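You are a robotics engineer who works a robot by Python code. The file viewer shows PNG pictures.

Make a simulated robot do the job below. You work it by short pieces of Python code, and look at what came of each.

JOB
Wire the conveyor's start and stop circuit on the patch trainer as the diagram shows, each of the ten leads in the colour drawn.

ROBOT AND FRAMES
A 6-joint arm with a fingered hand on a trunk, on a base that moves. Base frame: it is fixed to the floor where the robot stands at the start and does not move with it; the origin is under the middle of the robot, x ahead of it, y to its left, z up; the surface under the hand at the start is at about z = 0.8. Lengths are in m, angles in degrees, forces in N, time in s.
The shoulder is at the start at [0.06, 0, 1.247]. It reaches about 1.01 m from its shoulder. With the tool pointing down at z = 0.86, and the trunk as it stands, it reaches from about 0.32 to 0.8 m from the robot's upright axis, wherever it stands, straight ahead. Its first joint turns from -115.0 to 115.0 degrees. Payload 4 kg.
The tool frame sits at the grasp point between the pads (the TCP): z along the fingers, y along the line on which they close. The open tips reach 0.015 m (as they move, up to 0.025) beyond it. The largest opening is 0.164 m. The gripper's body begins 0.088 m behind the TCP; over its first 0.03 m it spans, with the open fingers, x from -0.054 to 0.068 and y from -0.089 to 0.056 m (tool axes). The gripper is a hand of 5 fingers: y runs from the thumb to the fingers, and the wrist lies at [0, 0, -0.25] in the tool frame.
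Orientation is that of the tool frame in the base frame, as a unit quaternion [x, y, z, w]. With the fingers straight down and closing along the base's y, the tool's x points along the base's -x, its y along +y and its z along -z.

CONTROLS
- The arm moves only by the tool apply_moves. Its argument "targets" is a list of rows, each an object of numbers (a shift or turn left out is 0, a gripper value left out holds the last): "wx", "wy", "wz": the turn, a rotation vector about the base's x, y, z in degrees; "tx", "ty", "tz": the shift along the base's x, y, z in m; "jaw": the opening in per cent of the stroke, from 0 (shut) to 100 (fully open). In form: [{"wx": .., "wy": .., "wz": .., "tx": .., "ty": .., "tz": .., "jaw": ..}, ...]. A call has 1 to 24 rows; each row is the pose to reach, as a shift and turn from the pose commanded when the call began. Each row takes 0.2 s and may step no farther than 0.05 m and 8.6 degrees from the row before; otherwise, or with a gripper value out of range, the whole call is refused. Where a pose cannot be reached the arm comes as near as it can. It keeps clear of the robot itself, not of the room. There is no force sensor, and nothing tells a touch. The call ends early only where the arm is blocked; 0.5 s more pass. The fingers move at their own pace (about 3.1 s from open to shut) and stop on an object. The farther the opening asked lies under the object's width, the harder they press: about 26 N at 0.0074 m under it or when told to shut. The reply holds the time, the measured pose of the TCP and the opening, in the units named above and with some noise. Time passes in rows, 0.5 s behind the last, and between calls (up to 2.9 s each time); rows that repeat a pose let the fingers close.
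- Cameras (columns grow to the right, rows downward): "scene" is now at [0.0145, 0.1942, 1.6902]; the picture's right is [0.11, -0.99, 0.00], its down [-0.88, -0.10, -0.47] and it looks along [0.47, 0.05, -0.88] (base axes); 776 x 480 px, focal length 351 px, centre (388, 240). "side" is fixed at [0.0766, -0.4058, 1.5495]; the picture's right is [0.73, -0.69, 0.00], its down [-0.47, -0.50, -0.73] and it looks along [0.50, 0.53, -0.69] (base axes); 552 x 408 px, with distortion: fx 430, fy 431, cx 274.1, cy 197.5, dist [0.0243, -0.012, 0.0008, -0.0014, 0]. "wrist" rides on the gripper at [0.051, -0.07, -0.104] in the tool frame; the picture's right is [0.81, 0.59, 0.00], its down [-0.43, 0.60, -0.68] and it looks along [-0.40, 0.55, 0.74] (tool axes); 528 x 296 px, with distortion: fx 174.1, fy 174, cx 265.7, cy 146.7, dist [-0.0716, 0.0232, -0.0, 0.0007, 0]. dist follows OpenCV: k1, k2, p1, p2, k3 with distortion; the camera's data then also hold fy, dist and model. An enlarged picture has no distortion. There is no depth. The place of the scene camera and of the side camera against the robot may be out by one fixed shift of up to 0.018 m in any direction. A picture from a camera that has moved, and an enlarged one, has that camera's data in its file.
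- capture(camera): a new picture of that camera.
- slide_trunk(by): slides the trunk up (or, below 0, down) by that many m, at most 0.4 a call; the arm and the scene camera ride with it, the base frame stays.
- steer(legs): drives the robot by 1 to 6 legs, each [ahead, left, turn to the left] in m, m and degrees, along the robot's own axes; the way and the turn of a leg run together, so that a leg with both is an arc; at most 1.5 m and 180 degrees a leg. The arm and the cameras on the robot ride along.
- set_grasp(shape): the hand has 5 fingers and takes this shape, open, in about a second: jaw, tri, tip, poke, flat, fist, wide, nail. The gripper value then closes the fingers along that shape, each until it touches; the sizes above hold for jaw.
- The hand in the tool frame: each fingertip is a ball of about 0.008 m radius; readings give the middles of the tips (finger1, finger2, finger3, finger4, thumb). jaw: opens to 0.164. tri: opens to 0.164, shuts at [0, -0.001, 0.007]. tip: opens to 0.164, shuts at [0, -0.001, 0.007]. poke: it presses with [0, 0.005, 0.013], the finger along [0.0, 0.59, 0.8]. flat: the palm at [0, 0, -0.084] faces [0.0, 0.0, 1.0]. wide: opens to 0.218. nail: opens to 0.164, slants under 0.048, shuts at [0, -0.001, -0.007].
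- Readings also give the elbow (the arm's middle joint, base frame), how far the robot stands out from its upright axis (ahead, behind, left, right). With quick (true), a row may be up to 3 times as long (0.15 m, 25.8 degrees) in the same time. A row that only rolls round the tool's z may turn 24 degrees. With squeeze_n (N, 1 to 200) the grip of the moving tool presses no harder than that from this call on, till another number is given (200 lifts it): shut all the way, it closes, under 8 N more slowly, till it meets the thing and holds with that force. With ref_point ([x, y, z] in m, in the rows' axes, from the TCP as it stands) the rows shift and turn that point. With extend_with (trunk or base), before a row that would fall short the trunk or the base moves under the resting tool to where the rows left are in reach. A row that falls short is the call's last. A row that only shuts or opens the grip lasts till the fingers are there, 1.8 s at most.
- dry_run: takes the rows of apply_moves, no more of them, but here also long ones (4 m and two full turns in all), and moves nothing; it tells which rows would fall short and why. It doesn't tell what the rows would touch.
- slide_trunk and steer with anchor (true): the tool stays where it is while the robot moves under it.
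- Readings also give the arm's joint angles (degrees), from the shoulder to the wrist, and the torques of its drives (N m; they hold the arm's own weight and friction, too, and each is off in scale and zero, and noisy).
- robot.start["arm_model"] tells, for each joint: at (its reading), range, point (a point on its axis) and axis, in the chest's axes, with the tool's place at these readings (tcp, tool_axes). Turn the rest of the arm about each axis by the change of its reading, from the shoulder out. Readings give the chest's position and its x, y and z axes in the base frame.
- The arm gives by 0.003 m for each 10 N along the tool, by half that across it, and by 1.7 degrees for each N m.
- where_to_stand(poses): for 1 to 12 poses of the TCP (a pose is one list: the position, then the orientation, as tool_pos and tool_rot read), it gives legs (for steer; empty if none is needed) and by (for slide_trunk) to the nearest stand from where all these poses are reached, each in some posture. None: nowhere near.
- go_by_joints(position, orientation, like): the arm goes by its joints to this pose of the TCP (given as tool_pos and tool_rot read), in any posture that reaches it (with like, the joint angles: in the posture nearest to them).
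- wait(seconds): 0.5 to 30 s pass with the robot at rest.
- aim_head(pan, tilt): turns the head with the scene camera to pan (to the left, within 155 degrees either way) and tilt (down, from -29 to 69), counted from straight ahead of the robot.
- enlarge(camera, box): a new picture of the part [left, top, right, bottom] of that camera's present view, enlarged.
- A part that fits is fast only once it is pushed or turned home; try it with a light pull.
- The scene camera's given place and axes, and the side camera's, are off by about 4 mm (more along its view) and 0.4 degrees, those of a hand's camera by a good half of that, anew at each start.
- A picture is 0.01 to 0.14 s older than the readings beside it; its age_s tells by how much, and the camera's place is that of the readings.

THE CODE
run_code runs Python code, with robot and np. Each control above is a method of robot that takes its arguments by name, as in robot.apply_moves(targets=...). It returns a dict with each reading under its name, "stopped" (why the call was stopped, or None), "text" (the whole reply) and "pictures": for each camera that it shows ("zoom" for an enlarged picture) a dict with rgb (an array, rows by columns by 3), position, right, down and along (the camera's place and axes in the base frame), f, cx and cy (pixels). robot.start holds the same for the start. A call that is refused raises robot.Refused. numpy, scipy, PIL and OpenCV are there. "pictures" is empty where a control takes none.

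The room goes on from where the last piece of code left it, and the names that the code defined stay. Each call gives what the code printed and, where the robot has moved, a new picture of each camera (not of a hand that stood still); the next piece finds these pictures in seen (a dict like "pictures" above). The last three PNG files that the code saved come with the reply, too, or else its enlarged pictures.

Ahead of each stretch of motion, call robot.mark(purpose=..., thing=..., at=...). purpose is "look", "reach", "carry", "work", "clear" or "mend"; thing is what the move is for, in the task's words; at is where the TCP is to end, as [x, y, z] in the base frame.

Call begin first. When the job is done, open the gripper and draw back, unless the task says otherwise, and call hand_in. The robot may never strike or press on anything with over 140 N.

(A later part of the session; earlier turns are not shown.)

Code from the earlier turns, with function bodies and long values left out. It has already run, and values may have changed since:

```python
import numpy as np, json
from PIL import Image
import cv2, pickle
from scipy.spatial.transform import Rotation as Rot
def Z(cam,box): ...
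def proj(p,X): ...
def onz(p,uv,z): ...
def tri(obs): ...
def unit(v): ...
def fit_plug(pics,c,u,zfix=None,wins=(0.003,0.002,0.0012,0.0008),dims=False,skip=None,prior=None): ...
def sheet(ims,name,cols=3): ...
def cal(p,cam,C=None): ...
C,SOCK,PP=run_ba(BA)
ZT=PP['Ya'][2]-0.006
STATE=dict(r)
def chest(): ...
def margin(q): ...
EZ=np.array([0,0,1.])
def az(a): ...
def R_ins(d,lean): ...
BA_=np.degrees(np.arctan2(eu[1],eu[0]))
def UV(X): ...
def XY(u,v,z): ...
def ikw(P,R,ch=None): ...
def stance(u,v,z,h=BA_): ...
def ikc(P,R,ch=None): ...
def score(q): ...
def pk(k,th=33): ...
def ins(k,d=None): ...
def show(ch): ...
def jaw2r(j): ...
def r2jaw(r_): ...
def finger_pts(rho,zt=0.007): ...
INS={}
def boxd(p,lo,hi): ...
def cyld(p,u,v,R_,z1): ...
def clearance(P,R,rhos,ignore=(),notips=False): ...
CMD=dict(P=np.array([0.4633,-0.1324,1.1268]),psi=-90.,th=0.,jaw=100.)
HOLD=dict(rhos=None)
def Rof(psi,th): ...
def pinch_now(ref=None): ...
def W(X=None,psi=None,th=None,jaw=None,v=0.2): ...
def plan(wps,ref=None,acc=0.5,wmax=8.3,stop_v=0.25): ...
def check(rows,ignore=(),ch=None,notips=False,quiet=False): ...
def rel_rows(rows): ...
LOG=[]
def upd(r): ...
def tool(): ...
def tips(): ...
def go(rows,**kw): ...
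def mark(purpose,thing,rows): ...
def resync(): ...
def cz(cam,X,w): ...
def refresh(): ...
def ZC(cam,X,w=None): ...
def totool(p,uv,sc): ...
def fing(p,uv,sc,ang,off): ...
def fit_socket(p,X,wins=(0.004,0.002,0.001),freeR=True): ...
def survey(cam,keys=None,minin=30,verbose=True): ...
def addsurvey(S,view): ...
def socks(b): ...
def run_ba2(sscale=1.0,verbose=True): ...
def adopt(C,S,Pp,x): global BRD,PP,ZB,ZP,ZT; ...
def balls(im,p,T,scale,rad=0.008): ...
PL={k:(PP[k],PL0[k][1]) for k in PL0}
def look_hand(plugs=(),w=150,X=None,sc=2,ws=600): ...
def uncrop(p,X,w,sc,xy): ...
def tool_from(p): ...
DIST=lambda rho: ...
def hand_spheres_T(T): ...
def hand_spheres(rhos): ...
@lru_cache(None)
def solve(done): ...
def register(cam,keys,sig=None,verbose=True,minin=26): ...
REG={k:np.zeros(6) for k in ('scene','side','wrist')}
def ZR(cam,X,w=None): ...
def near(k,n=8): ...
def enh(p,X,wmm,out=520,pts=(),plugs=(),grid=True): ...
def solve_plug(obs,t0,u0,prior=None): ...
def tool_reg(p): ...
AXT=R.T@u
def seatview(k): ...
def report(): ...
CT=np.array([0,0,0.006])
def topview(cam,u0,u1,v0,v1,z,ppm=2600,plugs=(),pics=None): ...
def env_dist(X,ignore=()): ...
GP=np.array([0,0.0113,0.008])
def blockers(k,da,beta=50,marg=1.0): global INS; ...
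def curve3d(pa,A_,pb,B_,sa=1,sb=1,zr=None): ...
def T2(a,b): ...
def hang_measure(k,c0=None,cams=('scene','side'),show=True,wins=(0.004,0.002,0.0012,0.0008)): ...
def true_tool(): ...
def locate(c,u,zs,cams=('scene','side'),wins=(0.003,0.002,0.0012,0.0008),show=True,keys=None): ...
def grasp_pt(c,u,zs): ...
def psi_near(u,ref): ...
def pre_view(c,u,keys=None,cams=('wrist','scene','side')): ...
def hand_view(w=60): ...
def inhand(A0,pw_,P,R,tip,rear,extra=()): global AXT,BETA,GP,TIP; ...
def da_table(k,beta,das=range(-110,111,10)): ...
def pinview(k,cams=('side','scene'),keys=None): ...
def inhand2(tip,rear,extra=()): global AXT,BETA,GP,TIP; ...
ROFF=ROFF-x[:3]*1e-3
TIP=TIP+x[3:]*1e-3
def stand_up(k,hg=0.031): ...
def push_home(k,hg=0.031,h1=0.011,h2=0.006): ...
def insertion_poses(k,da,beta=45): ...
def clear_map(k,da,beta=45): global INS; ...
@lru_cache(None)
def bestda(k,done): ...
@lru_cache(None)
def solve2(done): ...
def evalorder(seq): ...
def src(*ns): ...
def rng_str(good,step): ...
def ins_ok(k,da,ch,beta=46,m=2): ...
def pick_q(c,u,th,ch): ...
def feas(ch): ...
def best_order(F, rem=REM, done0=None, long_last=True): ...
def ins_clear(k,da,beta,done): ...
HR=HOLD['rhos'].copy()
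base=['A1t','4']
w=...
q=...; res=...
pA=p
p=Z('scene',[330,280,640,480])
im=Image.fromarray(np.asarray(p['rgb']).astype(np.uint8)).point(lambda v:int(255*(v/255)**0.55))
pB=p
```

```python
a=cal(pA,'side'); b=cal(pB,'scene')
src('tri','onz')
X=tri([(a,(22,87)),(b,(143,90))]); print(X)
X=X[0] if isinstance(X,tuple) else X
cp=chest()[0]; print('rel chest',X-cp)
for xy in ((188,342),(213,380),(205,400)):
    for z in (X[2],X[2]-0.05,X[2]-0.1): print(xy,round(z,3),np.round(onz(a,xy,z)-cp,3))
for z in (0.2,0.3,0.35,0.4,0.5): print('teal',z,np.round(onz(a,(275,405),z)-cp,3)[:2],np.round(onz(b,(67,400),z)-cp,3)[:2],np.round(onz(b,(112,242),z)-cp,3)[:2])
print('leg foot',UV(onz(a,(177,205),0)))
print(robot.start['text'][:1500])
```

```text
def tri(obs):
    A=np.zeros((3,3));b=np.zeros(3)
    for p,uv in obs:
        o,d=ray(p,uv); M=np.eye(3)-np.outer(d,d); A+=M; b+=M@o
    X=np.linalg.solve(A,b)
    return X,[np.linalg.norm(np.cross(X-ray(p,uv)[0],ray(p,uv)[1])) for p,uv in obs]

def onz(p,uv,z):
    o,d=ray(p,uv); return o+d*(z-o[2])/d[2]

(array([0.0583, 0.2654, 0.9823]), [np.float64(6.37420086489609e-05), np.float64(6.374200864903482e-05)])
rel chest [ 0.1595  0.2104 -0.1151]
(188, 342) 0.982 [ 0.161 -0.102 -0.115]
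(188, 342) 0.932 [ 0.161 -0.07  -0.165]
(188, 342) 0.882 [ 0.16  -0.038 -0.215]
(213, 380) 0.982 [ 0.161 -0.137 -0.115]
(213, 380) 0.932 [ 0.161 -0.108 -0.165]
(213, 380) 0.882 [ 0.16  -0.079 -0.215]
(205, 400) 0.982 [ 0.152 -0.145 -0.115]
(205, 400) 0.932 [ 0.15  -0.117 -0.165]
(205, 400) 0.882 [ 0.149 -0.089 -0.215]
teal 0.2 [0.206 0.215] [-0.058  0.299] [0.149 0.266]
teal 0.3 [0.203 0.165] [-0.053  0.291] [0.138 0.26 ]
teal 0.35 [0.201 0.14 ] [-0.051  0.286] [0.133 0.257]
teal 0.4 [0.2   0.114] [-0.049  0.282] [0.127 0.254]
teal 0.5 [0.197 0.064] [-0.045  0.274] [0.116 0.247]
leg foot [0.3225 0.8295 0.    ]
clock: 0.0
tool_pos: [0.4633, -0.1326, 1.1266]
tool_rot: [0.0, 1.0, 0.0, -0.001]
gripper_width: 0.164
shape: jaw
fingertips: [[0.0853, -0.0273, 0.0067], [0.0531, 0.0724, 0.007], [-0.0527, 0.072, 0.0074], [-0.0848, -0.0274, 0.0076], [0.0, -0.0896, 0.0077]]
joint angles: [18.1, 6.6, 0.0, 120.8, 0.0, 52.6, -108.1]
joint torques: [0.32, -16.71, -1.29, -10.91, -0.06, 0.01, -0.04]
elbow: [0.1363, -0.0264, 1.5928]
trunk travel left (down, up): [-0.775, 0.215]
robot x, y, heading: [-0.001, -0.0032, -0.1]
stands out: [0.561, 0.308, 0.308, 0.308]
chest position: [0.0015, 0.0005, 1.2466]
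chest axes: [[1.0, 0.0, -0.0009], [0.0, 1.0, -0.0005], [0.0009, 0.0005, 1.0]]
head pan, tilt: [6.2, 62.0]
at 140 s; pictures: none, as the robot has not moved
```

```python
for st in [(0.09,0.42,1.15,0),(0.09,0.42,1.10,0),(0.10,0.40,1.13,0),(0.10,0.35,1.13,0),(0.10,0.30,1.13,0),(0.10,0.35,1.097,0),(0.09,0.5,1.15,0)]:
    ch=stance(*st); print(st)
    print('  ',{k:rng_str([d for d in range(-130,121,5) if ins_ok(k,d,ch,beta=54 if k=='3' else 46)],5) for k in ('13','2R','3','2L','1','24L','24R','23')})
    print('  ',{k:rng_str([th for th in range(20,50,1) if (q:=pick_q(*PL[k],th,ch)) is not None and margin(q)>1],1) for k in PL if k[:2] in('K3','R2','B2','K4','R1')})
for k,beta,done in (('3',54,base+['13','2R']),('2L',46,base+['13','2R','3']),('2L',54,base+['13','2R']),('3',46,base+['13','2R','2L']),('1',46,base+['13','2R','3','2L']),('24L',46,base+['13','2R','3','2L','1']),('24R',46,base+['13','2R','3','2L','1']),('24R',46,base+['13','2R','3','2L','1','24L']),('24L',46,base+['13','2R','3','2L','1','24R'])):
    print(k,beta,done[2:],[(da,)+w[:2] for da in range(-130,121,10) if (w:=ins_clear(k,da,beta,done))[0]>0])
```

```text
(0.09, 0.42, 1.15, 0)
   {'13': '-130..-90,35..120', '2R': '-', '3': '-130..-105,65..110', '2L': '-', '1': '-130..-80,60..120', '24L': '-130..-60,80..120', '24R': '-130..-65,75..120', '23': '-130..-95,20..95'}
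   {'K4a': '20..35', 'K4b': '20..35', 'K3a': '20..49', 'K3b': '20..49', 'R2a': '20..49', 'R2b': '20..49', 'B2a': '20..49', 'B2b': '20..49', 'R1a': '-', 'R1b': '-'}
(0.09, 0.42, 1.1, 0)
   {'13': '-130..-85,30..105', '2R': '-', '3': '-130..-85,45..95', '2L': '-', '1': '-130..-80,60..120', '24L': '-130..-60,80..120', '24R': '-130..-70,75..120', '23': '-130..-85,10..85'}
   {'K4a': '20..33', 'K4b': '20..33', 'K3a': '20..49', 'K3b': '20..49', 'R2a': '20..49', 'R2b': '20..49', 'B2a': '20..49', 'B2b': '20..49', 'R1a': '20..22', 'R1b': '-'}
(0.1, 0.4, 1.13, 0)
   {'13': '-130..-85,35..120', '2R': '-', '3': '-130..-90,55..110', '2L': '-', '1': '-130..-80,70..120', '24L': '-130..-60,85..120', '24R': '-130..-70,85..120', '23': '-130..-90,20..100'}
   {'K4a': '20..35', 'K4b': '20..35', 'K3a': '20..49', 'K3b': '20..49', 'R2a': '20..49', 'R2b': '20..49', 'B2a': '20..49', 'B2b': '20..49', 'R1a': '20..41', 'R1b': '-'}
(0.1, 0.35, 1.13, 0)
   {'13': '-130..-85,50..120', '2R': '-', '3': '-130..-90,70..120', '2L': '-', '1': '-130..-75,80..120', '24L': '-125..-45,85..120', '24R': '-130..-55,85..120', '23': '-130..-85,25..115'}
   {'K4a': '20..35', 'K4b': '20..35', 'K3a': '20..49', 'K3b': '20..49', 'R2a': '20..49', 'R2b': '20..49', 'B2a': '20..49', 'B2b': '20..49', 'R1a': '20..48', 'R1b': '20..39'}
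(0.1, 0.3, 1.13, 0)
   {'13': '-130..-85,65..120', '2R': '-', '3': '-130..-80,80..120', '2L': '-', '1': '-130..-60,85..120', '24L': '-115..-30,85..120', '24R': '-125..-40,85..120', '23': '-130..-85,40..120'}
   {'K4a': '20..34', 'K4b': '20..34', 'K3a': '20..49', 'K3b': '20..49', 'R2a': '20..49', 'R2b': '20..49', 'B2a': '20..49', 'B2b': '20..49', 'R1a': '20..49', 'R1b': '20..46'}
(0.1, 0.35, 1.097, 0)
   {'13': '-130..-85,50..120', '2R': '-', '3': '-130..-85,65..115', '2L': '-', '1': '-130..-75,80..120', '24L': '-120..-45,90..120', '24R': '-130..-55,85..120', '23': '-130..-90,30..105'}
   {'K4a': '20..33', 'K4b': '20..33', 'K3a': '20..49', 'K3b': '20..49', 'R2a': '20..49', 'R2b': '20..49', 'B2a': '20..49', 'B2b': '20..49', 'R1a': '20..47', 'R1b': '20..38'}
(0.09, 0.5, 1.15, 0)
   {'13': '-130..-95,20..95', '2R': '-130..-105,50..115', '3': '-130..-100,40..90', '2L': '95..120', '1': '-130..-90,45..120', '24L': '-130..-75,65..120', '24R': '-130..-80,60..120', '23': '-130..-95,5..75'}
   {'K4a': '20..36', 'K4b': '20..35', 'K3a': '20..49', 'K3b': '20..49', 'R2a': '20..49', 'R2b': '20..49', 'B2a': '20..49', 'B2b': '20..49', 'R1a': '-', 'R1b': '-'}
3 54 ['13', '2R'] [(-120, 2.1, 'PARO'), (-110, 3.3, 'board'), (-100, 3.3, 'board'), (70, 0.3, 'plug 13'), (110, 0.1, 'plug 13')]
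2L 46 ['13', '2R', '3'] [(-110, 1.5, 'plug 2R'), (-100, 6.0, 'plug 2R'), (-90, 9.8, 'board'), (-80, 5.9, 'plug 2R'), (-70, 1.5, 'plug 2R'), (-40, 0.8, 'plug 2R'), (-30, 4.9, 'plug 2R'), (-20, 6.8, 'plug 2R'), (-10, 6.8, 'plug 2R'), (0, 2.3, 'plug 2R')]
2L 54 ['13', '2R'] [(-40, 0.8, 'plug 2R'), (-30, 3.3, 'board'), (-20, 3.3, 'board'), (-10, 3.3, 'board'), (0, 2.3, 'plug 2R')]
3 46 ['13', '2R', '2L'] [(-130, 3.4, 'PARO'), (-120, 8.3, 'PARO'), (-110, 9.8, 'board'), (-100, 8.9, 'plug 2R'), (-90, 2.1, 'plug 2R'), (-80, 0.6, 'plug 2R'), (-70, 1.7, 'plug 4'), (20, 0.6, 'plug 4'), (70, 1.5, 'plug 13'), (110, 2.8, 'plug 13')]
1 46 ['13', '2R', '3', '2L'] [(-130, 6.7, 'plug 2R'), (-120, 5.7, 'plug 2R'), (-110, 7.2, 'plug 2R'), (-100, 6.0, 'plug 2L'), (-90, 3.3, 'plug 2L'), (-80, 1.4, 'plug 2L'), (120, 2.5, 'plug 3')]
24L 46 ['13', '2R', '3', '2L', '1'] [(-10, 9.8, 'board'), (0, 9.8, 'board'), (10, 9.8, 'board'), (20, 9.8, 'board'), (30, 9.8, 'board'), (40, 9.8, 'board'), (50, 3.9, 'plug 2L'), (70, 1.7, 'plug 2L'), (80, 6.9, 'plug 1'), (100, 7.4, 'plug 1'), (110, 2.8, 'plug 3'), (120, 9.8, 'board')]
24R 46 ['13', '2R', '3', '2L', '1'] [(-130, 9.8, 'board'), (-120, 4.3, 'card'), (-30, 9.8, 'board'), (-20, 9.8, 'board'), (-10, 8.1, 'plug 2L'), (0, 1.2, 'plug 2L'), (20, 3.5, 'plug 2L'), (70, 1.7, 'plug 2R'), (110, 3.2, 'plug 3'), (120, 0.8, 'plug 1')]
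24R 46 ['13', '2R', '3', '2L', '1', '24L'] [(0, 1.2, 'plug 2L'), (20, 3.5, 'plug 2L'), (70, 1.5, 'plug 24L'), (110, 1.5, 'plug 24L')]
24L 46 ['13', '2R', '3', '2L', '1', '24R'] [(-10, 6.8, 'plug 24R'), (0, 2.3, 'plug 24R')]
at 140 s; pictures: none, as the robot has not moved
```

```python
def ins_ok(k,da,ch,beta=46,m=2):
    qs=[]
    for lean in np.linspace(beta,0,7):
        R_=Rof(BA_+180+da,-lean); q=ikc(SOCK[k]+EZ*0.032-R_@GP,R_,ch)
        if q is None or margin(q)<m: return False
        qs.append(q)
    q=ikc(SOCK[k]+EZ*0.003-R_@CT,R_,ch); q2=ikc(SOCK[k]+EZ*0.09-R_@CT,R_,ch)
    return q is not None and margin(q)>m and q2 is not None and margin(q2)>0.5 and np.abs(np.diff(qs,axis=0)).max()<27
need={'13':(-100,-98),'2R':(-90,-100,-110,-120),'3':(-105,-110,-115),'2L':(-90,-95,-85),'1':(-110,-120,-130),'24L':(80,100,120)}
res=[]
for u0 in np.arange(0.03,0.1,0.01):
  for v in np.arange(0.3,0.56,0.03):
    for z in np.arange(1.1,1.22,0.02):
        ch=stance(u0,v,z,0)
        if all(any(ins_ok(k,d,ch,beta=54 if k=='3' else 46,m=1.5) for d in ds) for k,ds in need.items()):
            ok=[th for th in np.arange(26,40,0.5) if (q:=pick_q(*PL['K4b'],th,ch)) is not None and margin(q)>1]
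            if ok: res.append((float(max(ok)),round(float(u0),3),round(float(v),3),round(float(z),3)))
print(sorted(res,reverse=True)[:12])
```

```text
[(35.0, 0.08, 0.54, 1.16), (34.5, 0.07, 0.39, 1.18), (34.5, 0.07, 0.33, 1.2), (34.0, 0.08, 0.54, 1.14), (34.0, 0.07, 0.51, 1.16), (34.0, 0.07, 0.48, 1.16), (34.0, 0.07, 0.45, 1.16), (34.0, 0.07, 0.36, 1.18), (34.0, 0.07, 0.33, 1.18), (34.0, 0.07, 0.3, 1.2), (33.5, 0.07, 0.54, 1.16), (33.5, 0.07, 0.48, 1.14)]
at 140 s; pictures: none, as the robot has not moved
```

```python
def leave(k,h=0.075):
    S_=SOCK[k]; X0=pinch_now(CT); up=lambda z:np.array([X0[0],X0[1],S_[2]+z])
    return [W(up(0.017),jaw=0,v=0.04),W(up(0.021),jaw=15,v=0.04),W(up(0.035),jaw=23,v=0.06),W(up(h),jaw=27,v=0.12)]
HOLD['rhos']=None
rows=plan(leave('4'),ref=CT); print(check(rows,ignore=('plug 4',)))
mark('clear','black lead in socket 4',rows); go(rows,squeeze_n=200)
z0=STATE['chest position'][2]
r=robot.slide_trunk(by=0.063); upd(r); CMD['P']=CMD['P']+EZ*0.063; report(); print(STATE['chest position'])
refresh()
for cam in ('side','scene','wrist'): register(cam,[k for k in SOCK if k not in INS],verbose=False)
ims=[]
for cam in ('side','scene'):
    for k in ('4','A1t'):
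        ims.append(enh(ZR(cam,SOCK[k]+EZ*0.02),SOCK[k]+EZ*0.018,56,plugs=[(SOCK[k]+EZ*0.0145,-EZ)])[0])
sheet(ims,'a.png',4)
ims=[enh(ZR(cam,SOCK['14']+EZ*0.03,130),SOCK['14']+EZ*0.03,260,out=700)[0] for cam in ('side','scene')]; sheet(ims,'b.png')
```

```text
8 rows; joints [-37.  24. 106.   0.  42. -43.] [-37.  31. 107.   0.  50. -43.] jump 3 OK | nearest [(1.6, 'board', 'f1tip', 0), (46.5, 'table', 'f1tip', 0), (51.9, 'plug A1t', 'f4', 3)]
True
t 142.1 err mm [ 0.4 -0.7 -0.1] deg [-0.  0.  0.] width 0.043 q [-37.  23. 107.   0.  50. -43.] stopped None
t 143.4 err mm [ 0.1 -0.  -1.5] deg [ 0.1 -0.   0. ] width 0.0435 q [-37.  23. 107.   0.  50. -43.] stopped None
[-0.0997, 0.0574, 1.1596]
at 143 s; pictures: scene, wrist, side, b.png
```

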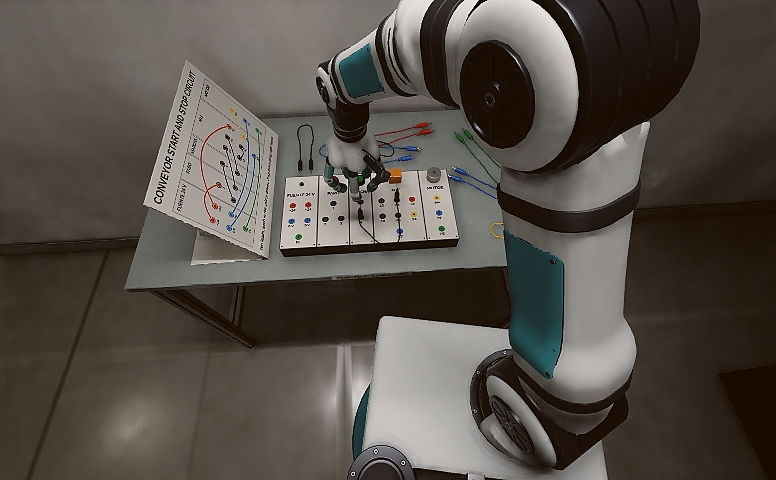

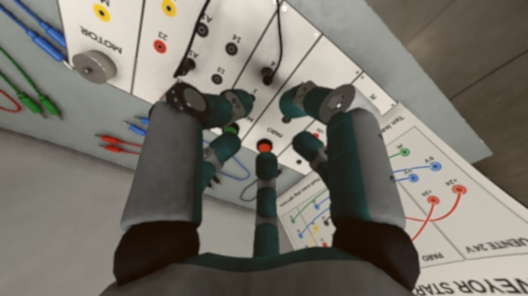

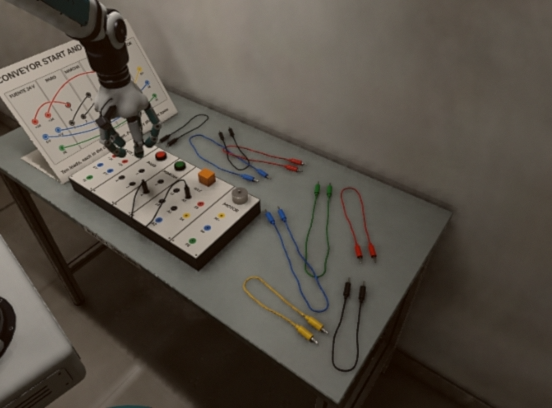

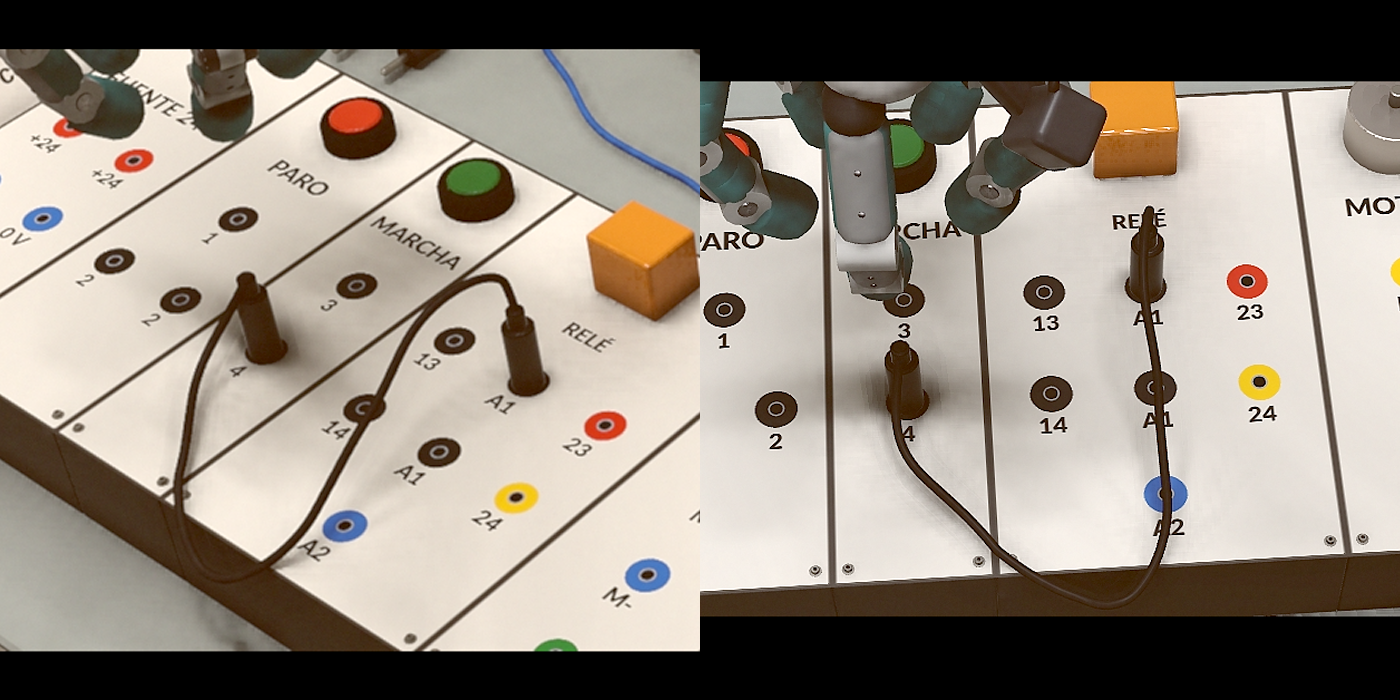

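View a.png

```text
The path a.png is not an absolute path, it should start with `/`. Maybe you meant /a.png?
```

```python
def seat_check(keys,cams=('side','scene'),reg=True,w=50):
    if reg:
        refresh()
        for cam in cams: register(cam,[k for k in SOCK if k not in INS],verbose=False)
    ims=[]
    for k in keys:
        c=SOCK[k]+EZ*0.0145; pics=[ZR(cam,SOCK[k]+EZ*0.02) for cam in cams]
        ims+=[enh(p,SOCK[k]+EZ*0.018,w,out=380,plugs=[(c,-EZ)])[0] for p in pics]
    sheet(ims,'a.png',4)
seat_check(['4','A1t'],reg=False)
import os; print(os.getcwd())
```

```text
/workdir/runs/start0
at 143 s; pictures: a.png
```

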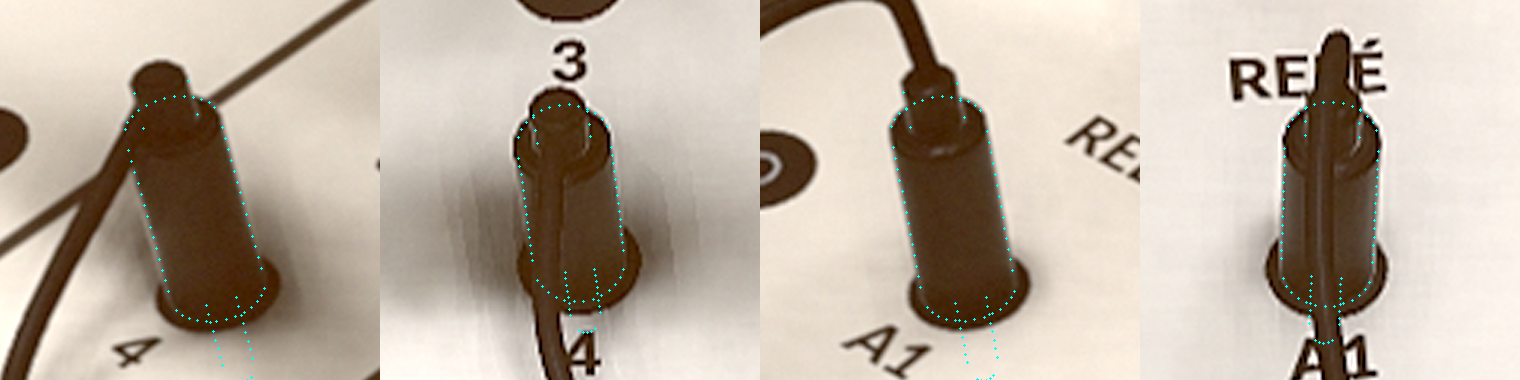

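```python
def ride(u,v,anchor=True):
    cp,cR=chest(); d=XY(u,v,0)-cp*[1,1,0]; h=np.radians(STATE['robot x, y, heading'][2]); dl=[d[0]*np.cos(h)+d[1]*np.sin(h),-d[0]*np.sin(h)+d[1]*np.cos(h),0.0]
    r=robot.steer(legs=[[float(x) for x in dl]],anchor=anchor); upd(r); print('stopped',r['stopped'],'chest',np.round(UV(chest()[0]),4),STATE['robot x, y, heading']); report()
for f in np.linspace(0,1,5):
    ch=stance(-0.09+0.155*f,0.072+0.348*f,1.16,0); print(np.round(ikc(CMD['P'],Rof(CMD['psi'],CMD['th']),ch)))
c,u=PL['K3b']
robot.mark(purpose='reach',thing='plug of the far black lead',at=[float(x) for x in grasp_pt(c,u,ZT)])
ride(0.065,0.42)
print(STATE['text'])
```

```text
[-37.  24.   0. 106.   0.  50. -43.]
[-29.  15.   0. 119.   0.  46. -51.]
[-19.   7.   0. 130.  -0.  43. -61.]
[ -5.   1.   0. 137.  -0.  42. -75.]
[ 11.  -1.   0. 140.  -0.  41. -91.]
stopped None chest [0.0653 0.4206 1.1594] [-0.012, 0.4269, -0.1]
t 151.4 err mm [ 0.2 -1.4 -0.3] deg [ 0.1 -0.1 -0.1] width 0.0435 q [ 11.  -2. 140.   0.  42. -91.] stopped None
clock: 151.4
tool_pos: [0.3679, 0.3628, 0.99]
tool_rot: [0.088, 0.996, 0.001, 0.001]
gripper_width: 0.0435
shape: jaw
fingertips: [[0.0279, -0.0083, 0.0055], [0.0183, 0.0238, 0.007], [-0.0176, 0.0239, 0.0079], [-0.0289, -0.0088, 0.0058], [0.0, -0.03, 0.0071]]
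joint angles: [10.9, -2.3, 0.0, 140.1, 0.2, 42.1, -91.0]
joint torques: [0.64, -12.26, -1.18, -8.88, 0.02, 0.04, -0.03]
elbow: [0.0723, 0.4209, 1.516]
trunk travel left (down, up): [-0.688, 0.302]
robot x, y, heading: [-0.012, 0.4269, -0.1]
stands out: [0.448, 0.33, 0.308, 0.308]
chest position: [-0.0114, 0.4255, 1.1594]
chest axes: [[1.0, -0.0015, -0.0005], [0.0015, 1.0, -0.0007], [0.0005, 0.0007, 1.0]]
head pan, tilt: [6.2, 62.0]
at 151 s; pictures: scene, wrist, side
```

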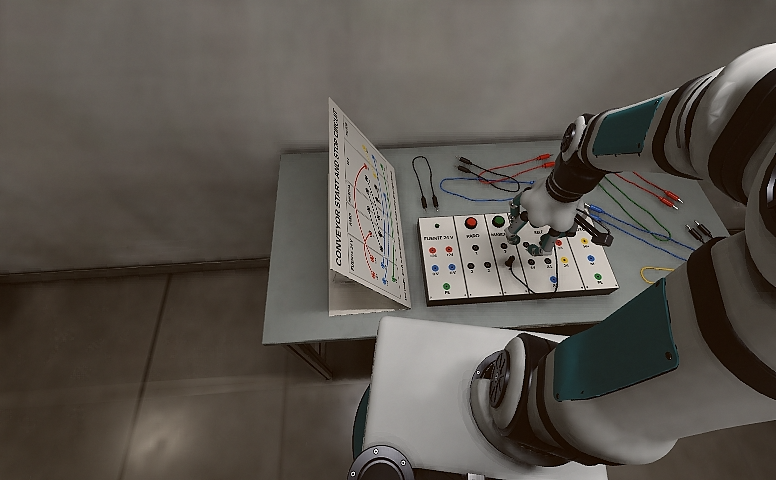

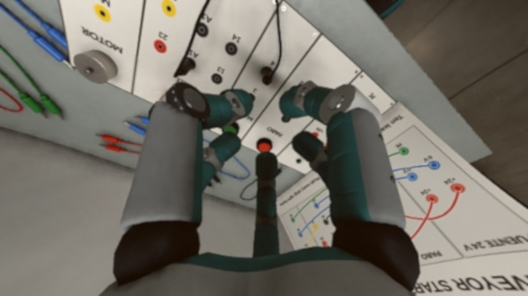

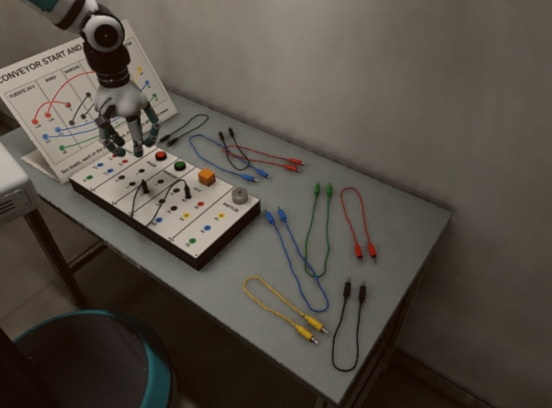

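```python
FREE=lambda:[k for k in SOCK if k not in INS]
refresh()
for cam in ('wrist','scene','side'): register(cam,FREE(),verbose=False); print(cam,np.round(REG[cam],2))
P,R=true_tool(); print('true-cmd',np.round((P-CMD['P'])*1e3,1),np.round(Rot.from_matrix(R@Rof(CMD['psi'],CMD['th']).T).as_rotvec(degrees=True),2))
ims=[]
for k in ('K3a','K3b','K4a','K4b'):
    c,u=locate(*PL[k],ZT,keys=FREE(),show=False); PL[k]=(c,u)
    ims+=[enh(ZR(cam,c),c,80,out=350,plugs=[(c,u)])[0] for cam in ('scene','side')]
sheet(ims,'a.png',4)
```

```text
wrist [ 1.51 -1.95 -0.36 -0.21 -0.08 -0.16]
scene [-0.25 -0.19 -0.32 -0.03 -0.01  0.01]
side [-0.17 -0.1   0.4   0.   -0.    0.01]
true-cmd [0.7 0.1 1.4] [ 0.11  0.12 -0.16]
plug uv [0.7812 0.3261 0.8035] dir 53.2 moved [0.  0.2 0. ] [65, 51] 0.087
plug uv [0.7488 0.3365 0.8035] dir 53.7 moved [0.6 1.1 0. ] [64, 51] 0.134
plug uv [0.6395 0.4633 0.8036] dir -177.2 moved [-0.4 -0.   0.1] [61, 57] 0.109
plug uv [0.641  0.4324 0.8036] dir -177.1 moved [-0.3  0.   0.1] [61, 60] 0.101
at 151 s; pictures: a.png
```

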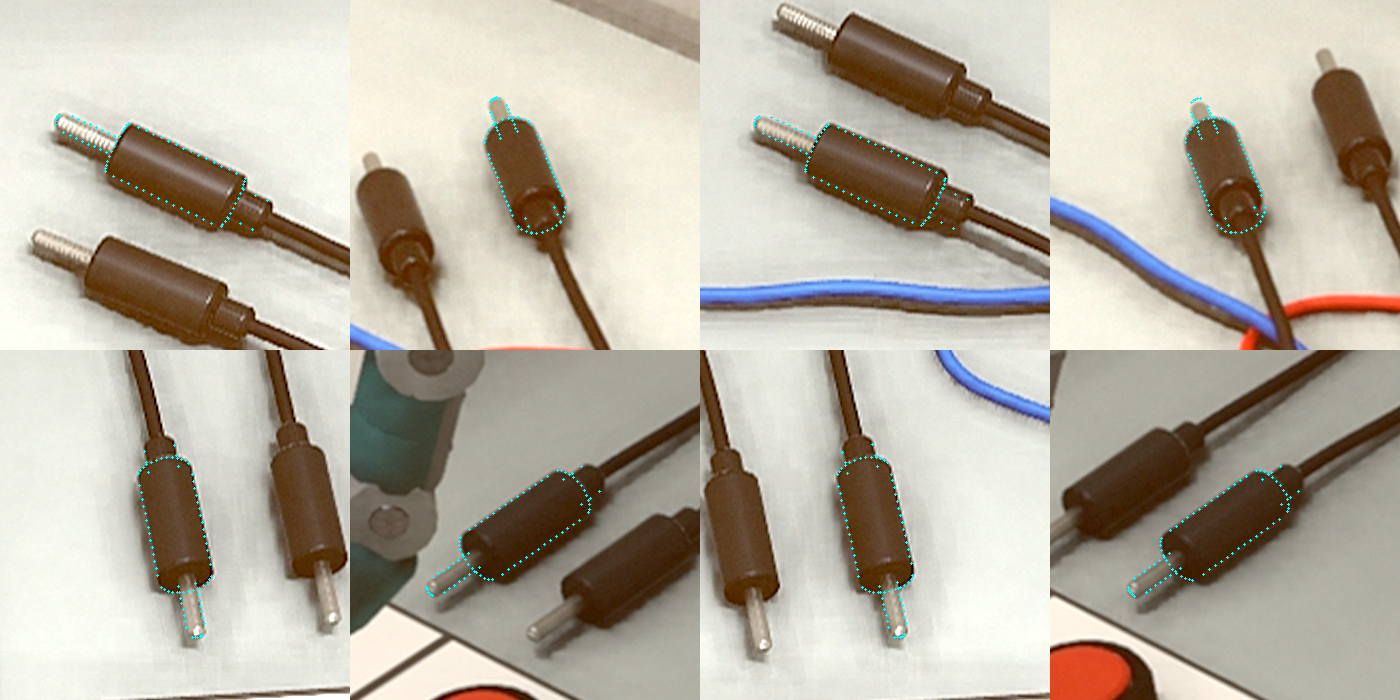

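```python
def reach_wps(c,u,zs,th,psi,side=0.0,hi=0.06):
    g=grasp_pt(c,u,zs)+np.cross(EZ,u)*side
    return [W(g-u*0.022+EZ*hi,psi=psi,th=th,jaw=27),W(g-u*0.013+EZ*0.022,jaw=27,v=0.12),W(g+EZ*0.002,jaw=26.5,v=0.05)]
c,u=PL['K3b']; psi=psi_near(u,-290); print(psi)
rows=plan(reach_wps(c,u,ZT,46,psi,side=0.001)); ok=check(rows,notips=True)
if ok:
    mark('reach','plug of the far black lead',rows); go(rows); c2,u2=pre_view(c,u,keys=FREE())
```

```text
-295.8985774437615
30 rows; joints [  1.   0.  91.  -8.  41. -80.] [ 15.  57. 139.  72.  73.  50.] jump 12 OK | nearest [(-1.0, 'table', 'f2', 29), (70.8, 'wall', 'f1', 29), (77.2, 'MARCHA', 'f3tip', 13)]
t 158.3 err mm [ 0.5 -2.6  0.3] deg [-0.2  0.5 -0.2] width 0.0436 q [12. 56. 92. 71. 47. 46.] stopped None
true-cmd [ 0.2 -1.7  2.5] plug moved [-0.1 -2.7  0. ] -0.4 0.14 | tips along/left/up [[-9.7, -16.9, 8.9], [-9.9, 18.4, 9.3]]
at 158 s; pictures: scene, wrist, side, a.png
```

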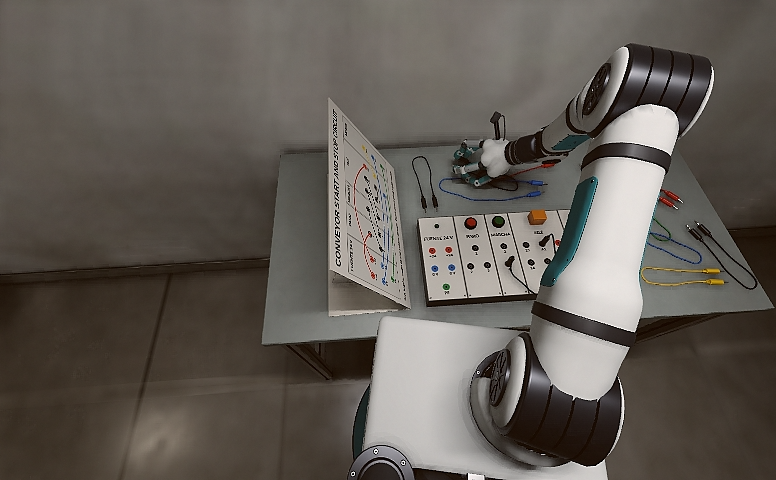

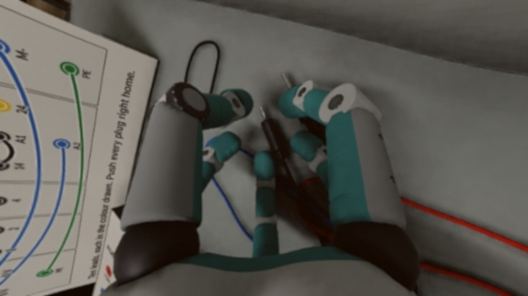

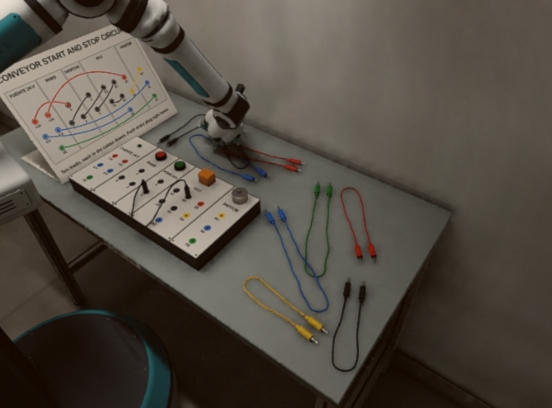

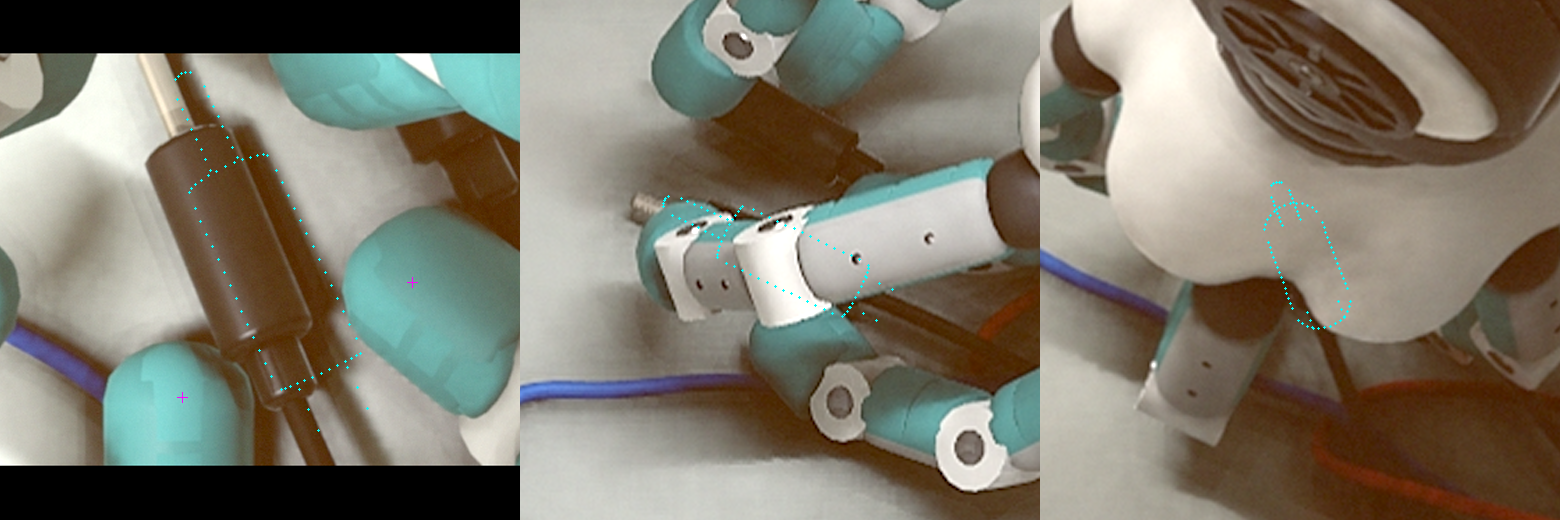

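```python
def body_score(p,c,u):
    # how uniform and plug-like the body is inside, against a rim outside
    img=np.asarray(p['rgb']).astype(np.float32); img=cv2.GaussianBlur(img,(0,0),1.0)
    view=unit(c-p['position']); n=unit(np.cross(u,view)); L=np.linspace(-0.012,0.012,13)
    def smp(X):
        m=proj(p,np.array(X)).astype(np.float32); return cv2.remap(img,m[:,0][None],m[:,1][None],cv2.INTER_LINEAR)[0]
    s=0
    for sg in (-1,1): s+=np.mean(np.linalg.norm(np.log(smp([c+u*l+n*sg*0.0053 for l in L])+8)-np.log(smp([c+u*l+n*sg*0.0067 for l in L])+8),axis=1).clip(0,0.6))
    pin=smp([c+u*l for l in np.linspace(0.019,0.028,6)]); b=smp([c+u*l for l in L]); s+=0.5*np.clip(np.log(pin.min(1).mean()+8)-np.log(b.min(1).mean()+8),0,1.5)
    return s
def pre_view(c,u,keys=None,cams=('wrist','scene','side'),fresh=True,init=None):
    if fresh: refresh(); register('wrist',keys or FREE(),verbose=False)
    P,R=true_tool(); T=P+np.array(STATE['fingertips'])@R.T; L=np.cross(EZ,u)
    hw=ZR('wrist',c,130); cands=[]
    for dl,da in ([init] if init else [(a,b) for a in (-0.004,0,0.004) for b in (-0.003,0,0.003)]):
        try: c2,u2,info=fit_plug([hw],c+L*dl+u*da,u,zfix=c[2],wins=(0.002,0.0012,0.0008))
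        except Exception: continue
        cands.append((body_score(hw,c2,u2)+info['n'][0]/100-info['med']*2,c2,u2,info))
    sc,c2,u2,info=max(cands,key=lambda x:x[0]); L=np.cross(EZ,u2)
    tl=np.array([[(t-c2)@u2,(t-c2)@L,t[2]-c2[2]+0.006] for t in T[1:3]]); PV.update(tl=tl,u=u2,c=c2)
    print('true-cmd',np.round((P-CMD['P'])*1e3,1),'plug moved',np.round((c2-c)*1e3,1),round(np.degrees(np.arcsin(np.cross(u,u2)[2])),1),info['med'],info['n'],round(sc,2),'| tips along/left/up',np.round(tl*1e3,1).tolist())
    sheet([enh(hw,c,70,plugs=[(c2,u2)],pts=T[1:3])[0]]+[enh(ZR(cam,c),c,110,plugs=[(c,u)])[0] for cam in cams[1:]],'a.png'); return c2,u2
PV={}
c2,u2=pre_view(c,u); r=robot.capture(camera='wrist'); print(r.keys()); print(np.round((np.array(r.get('tool_pos',STATE['tool_pos']))-ROFF-CMD['P'])*1e3,1))
```

```text
true-cmd [ 0.2 -1.7  2.5] plug moved [-0.8  5.   0. ] -2.1 0.195 [66] 1.75 | tips along/left/up [[-15.6, -21.4, 8.9], [-16.9, 13.9, 9.3]]
dict_keys(['stopped', 'text', 'taken', 'pictures'])
[ 0.5 -2.6  0.3]
at 158 s; pictures: a.png
```

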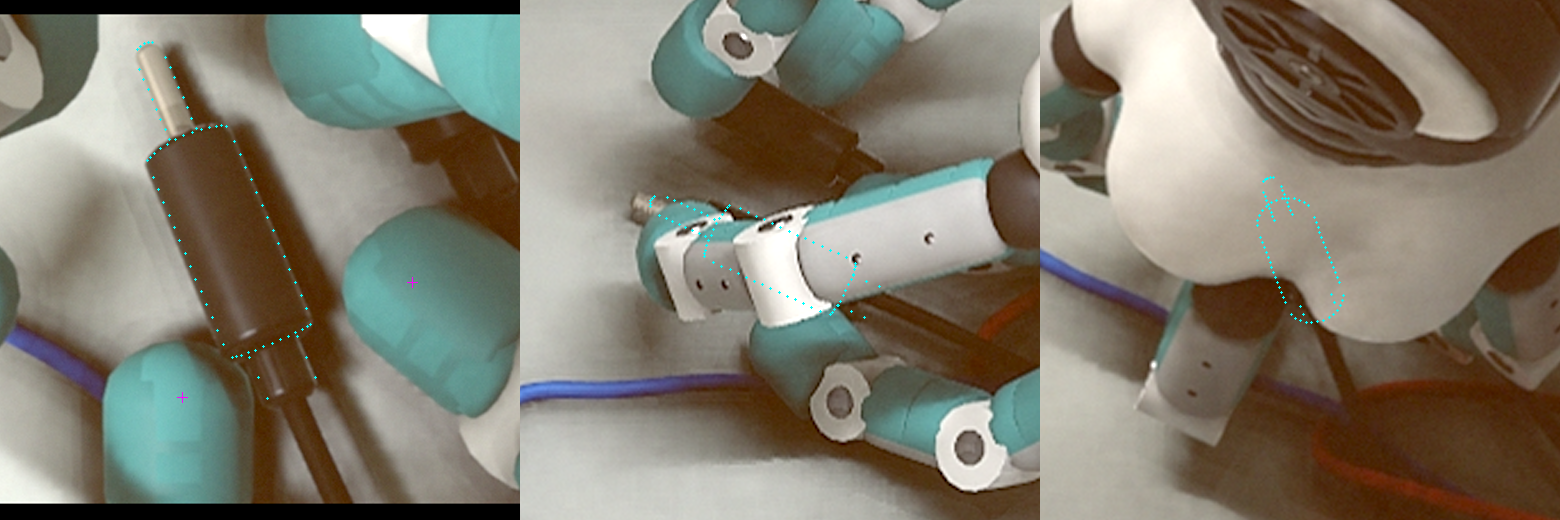

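```python
hw=ZR('wrist',c,130); c3,u3,info=fit_plug([hw],c2,u2,wins=(0.0012,0.0008),prior=lambda cc,uu:np.array([uu[2]*100])); print('free z',np.round((c3-c)*1e3,1),info['med'])
old=REG['scene'].copy(); register('scene',FREE(),verbose=False); print(np.round(old,2),np.round(REG['scene'],2))
ims=[enh(ZR('scene',c),c,100,plugs=[PL['K3a'],PL['K3b']])[0],enh(ZR('scene',PL['K4b'][0]),PL['K4b'][0],100,plugs=[PL['K4a'],PL['K4b']])[0],enh(ZR('wrist',PL['K3a'][0],130),PL['K3a'][0],90,plugs=[PL['K3a'],PL['K3b']])[0]]
sheet(ims,'a.png'); print(STATE['chest position'],STATE['chest axes'],STATE['robot x, y, heading'])
```

```text
free z [-0.1  3.6  3.6] 0.147
[-0.25 -0.21 -0.31 -0.02 -0.01  0.01] [-0.24 -0.4  -0.08 -0.03 -0.01  0.  ]
[-0.0108, 0.4243, 1.1599] [[1.0, -0.0017, -0.0014], [0.0017, 1.0, -0.0002], [0.0014, 0.0002, 1.0]] [-0.012, 0.4268, -0.1]
at 158 s; pictures: a.png
```

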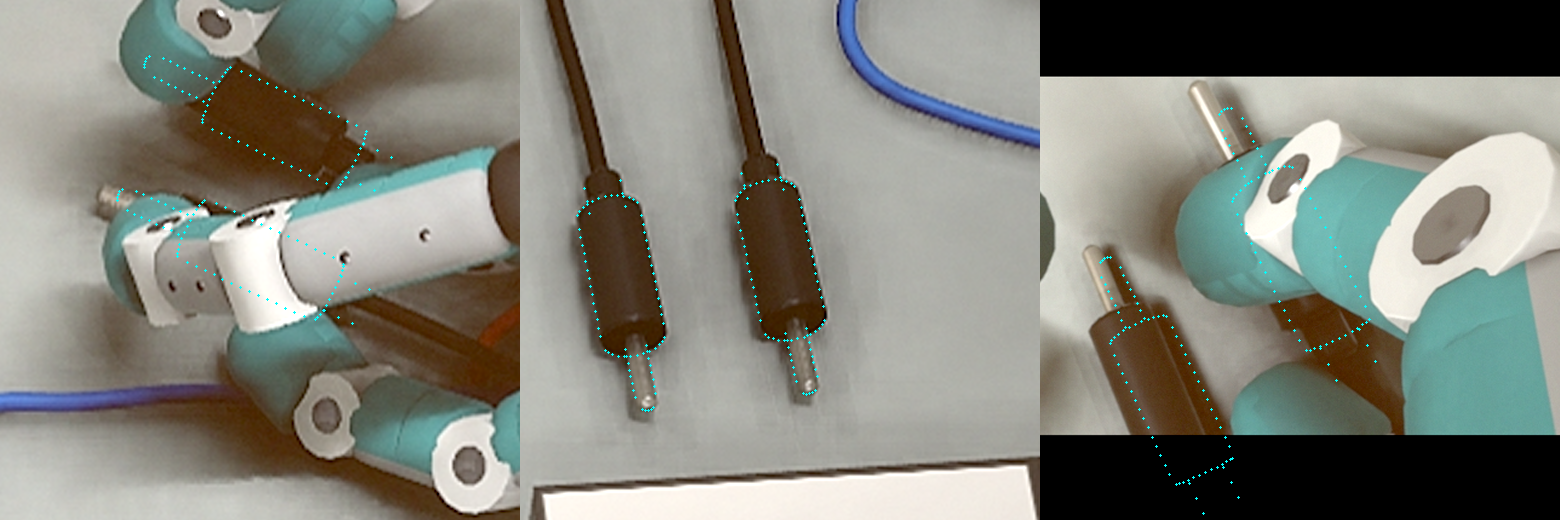

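```python
def close_rows(along=-0.011,up=0.006,n=9,dpsi=True):
    m=PV['tl'].mean(0); u=PV['u']; L=np.cross(EZ,u); d=u*(along-m[0])-L*m[1]+EZ*(up-m[2]); X=pinch_now()+d
    ps=CMD['psi']+(np.clip(psi_near(u,CMD['psi'])-CMD['psi'],-6,6) if dpsi else 0)
    print('shift',np.round(d*1e3,1),'dpsi',round(ps-CMD['psi'],1))
    rows=plan([W(X,psi=ps,jaw=21,v=0.02)]); return rows+[dict(rows[-1],jaw=0.)]*n
def held():
    T=tips(); return 0.019<T[1][0]-T[2][0]<0.028
def lift(h=0.045,fw=0.0):
    HOLD['rhos']=np.array(STATE['fingertips']); return plan([W(pinch_now()+EZ*h+az(CMD['psi'])*fw,v=0.08)])
rows=close_rows(); mark('reach','plug of the far black lead',rows); go(rows,squeeze_n=10)
if held():
    rows=lift(); robot.mark(purpose='carry',thing='black plug to socket 13',at=[float(x) for x in SOCK['13']+EZ*0.03]); go(rows); tips()
A,pics,P,R=hand_view()
```

```text
shift [-0.9  6.4 -3.1] dpsi -2.1
t 163.4 err mm [ 0.5 -1.4 -0.1] deg [-0.1  0.1  0.1] width 0.0001 q [11. 56. 94. 75. 45. 44.] stopped None
tips mm [[8.5, 2.1, 10.3], [11.6, 14.1, 5.8], [-11.7, 13.7, 4.8], [-8.9, 1.6, 11.3], [0.1, -5.4, 8.1]]
t 164.7 err mm [ 2.4 -1.4 -1. ] deg [-0.1  0.1  0.1] width 0.0001 q [11. 50. 96. 72. 46. 48.] stopped None
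tips mm [[6.4, 4.3, 9.8], [11.6, 14.1, 5.8], [-11.7, 13.7, 4.8], [-6.7, 2.8, 9.9], [-0.2, -3.6, 9.3]]
at 165 s; pictures: scene, wrist, side, a.png
```

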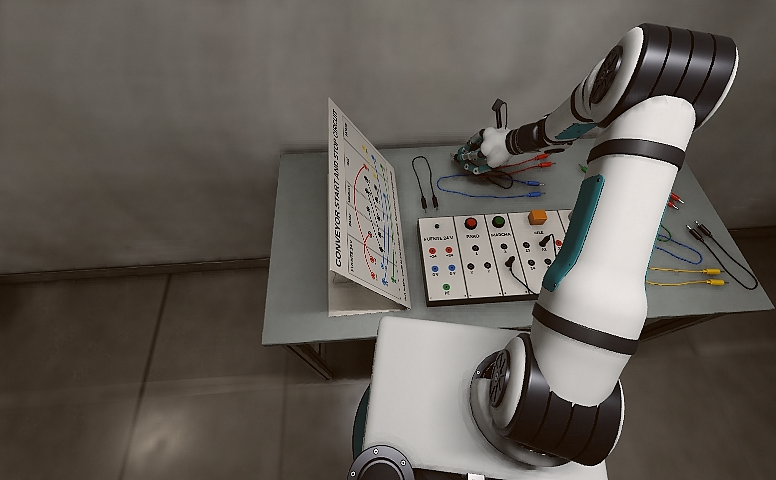

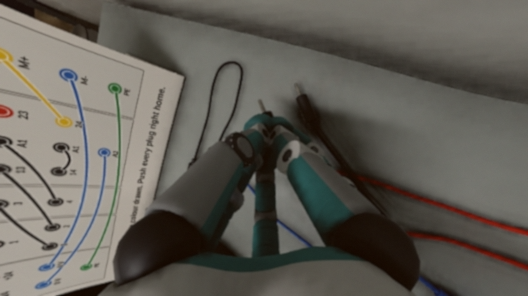

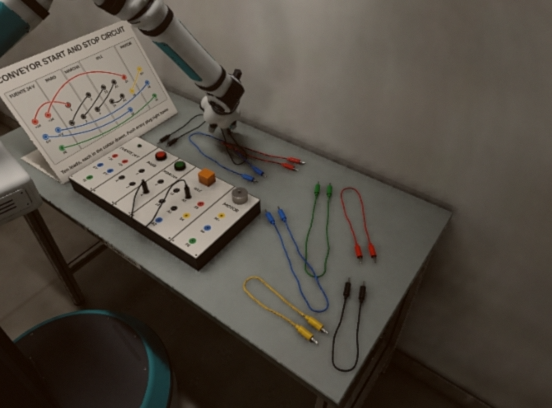

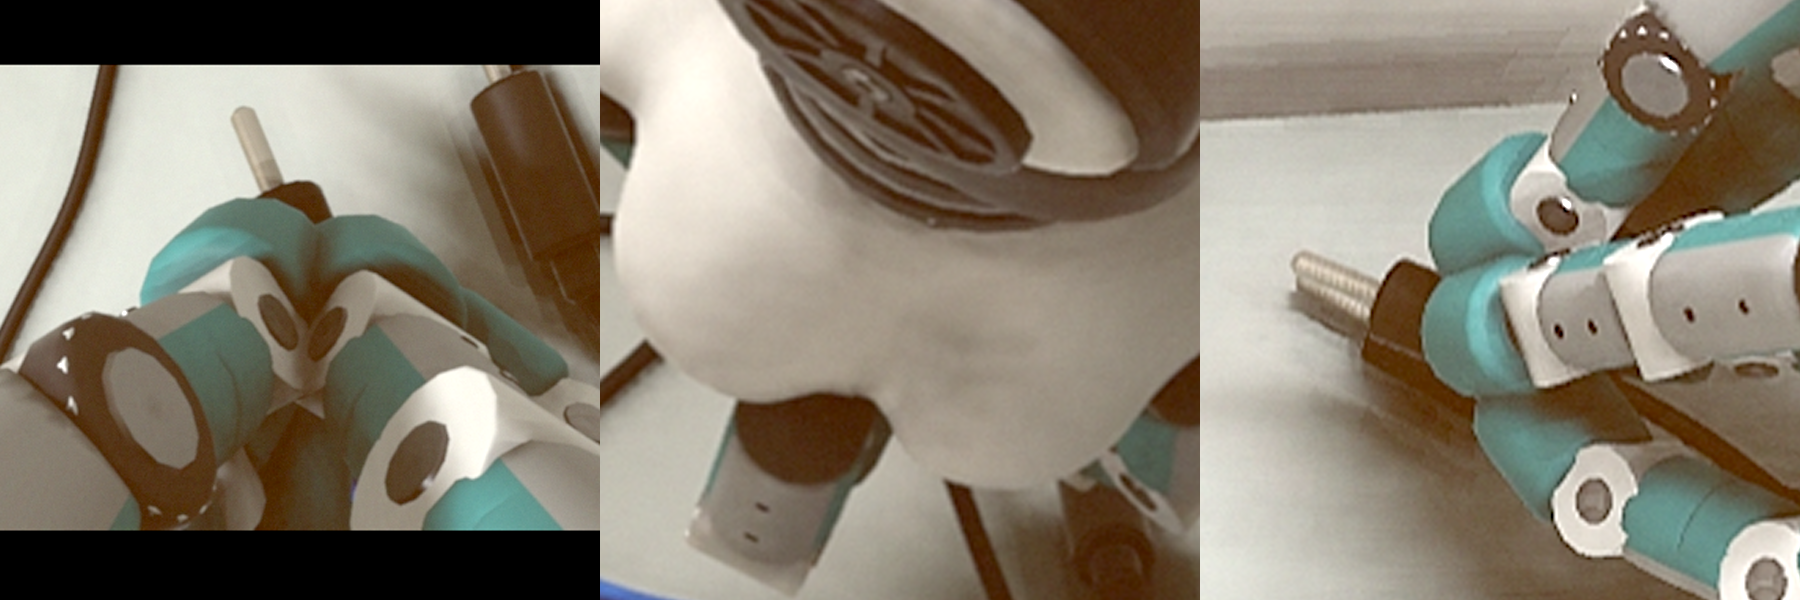

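```python
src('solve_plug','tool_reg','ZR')
def inhand3(obs,P,R,t0=None,u0=None,verbose=True,sx=0.0007):
    global TIP,AXT,BETA,GP
    T=np.array(STATE['fingertips']); mid=(T[1]+T[2])/2
    def prior(t,u):
        tt=R.T@(t-P); uu=R.T@u; s=(tt-mid)@uu; g=tt-uu*s; n=unit(np.cross(uu,[1,0,0]))
        return np.array([(g[0]-mid[0])/sx*0.2,uu[0]/0.035*0.2,(g-mid)@n/0.004*0.2])
    t,u,res=solve_plug([(pics[i],A[i][1](xy),s) for i,xy,s in obs],P+R@np.array([0,-0.015,0.033]) if t0 is None else t0,R@unit([0,-.7,.7]) if u0 is None else u0,prior)
    TIP=R.T@(t-P); AXT=R.T@u; BETA=np.degrees(np.arctan2(-AXT[1],AXT[2])); s=(TIP-mid)@AXT; g=TIP-AXT*s; GP=(g+mid)/2; n=unit(np.cross(AXT,[1,0,0]))
    print('tip',np.round(TIP*1e3,1),'axis',np.round(AXT,3),'beta',round(BETA,1),'pinch from tip',round(s*1e3,1),'off axis',round((g-mid)@n*1e3,1),'thumb behind tip',round((TIP-T[4])@AXT*1e3,1),res); return t,u
t,u=inhand3([(0,(240,108),0.0),(0,(273,190),0.016),(2,(92,262),0.0),(2,(181,300),0.016)],P,R)
c=t-u*0.0305; print(np.round(UV(c),4))
sheet([enh(p,c,70,out=500,plugs=[(c,u)])[0] for p in (pics[0],pics[2])],'a.png')
```

```text
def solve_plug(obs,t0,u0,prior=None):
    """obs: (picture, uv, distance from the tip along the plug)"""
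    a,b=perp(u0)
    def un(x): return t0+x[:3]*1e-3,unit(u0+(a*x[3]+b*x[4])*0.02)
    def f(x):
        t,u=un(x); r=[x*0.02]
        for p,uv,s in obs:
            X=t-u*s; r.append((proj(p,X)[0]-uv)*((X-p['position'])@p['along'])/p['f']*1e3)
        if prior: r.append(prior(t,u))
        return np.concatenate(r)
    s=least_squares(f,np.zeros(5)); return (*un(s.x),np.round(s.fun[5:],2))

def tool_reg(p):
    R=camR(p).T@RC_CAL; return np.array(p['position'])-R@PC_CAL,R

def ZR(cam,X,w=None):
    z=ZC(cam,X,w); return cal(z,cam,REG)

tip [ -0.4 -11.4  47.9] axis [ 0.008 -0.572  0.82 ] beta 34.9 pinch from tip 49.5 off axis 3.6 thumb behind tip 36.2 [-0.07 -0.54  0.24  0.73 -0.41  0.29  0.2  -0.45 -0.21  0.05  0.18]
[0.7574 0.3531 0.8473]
at 165 s; pictures: a.png
```

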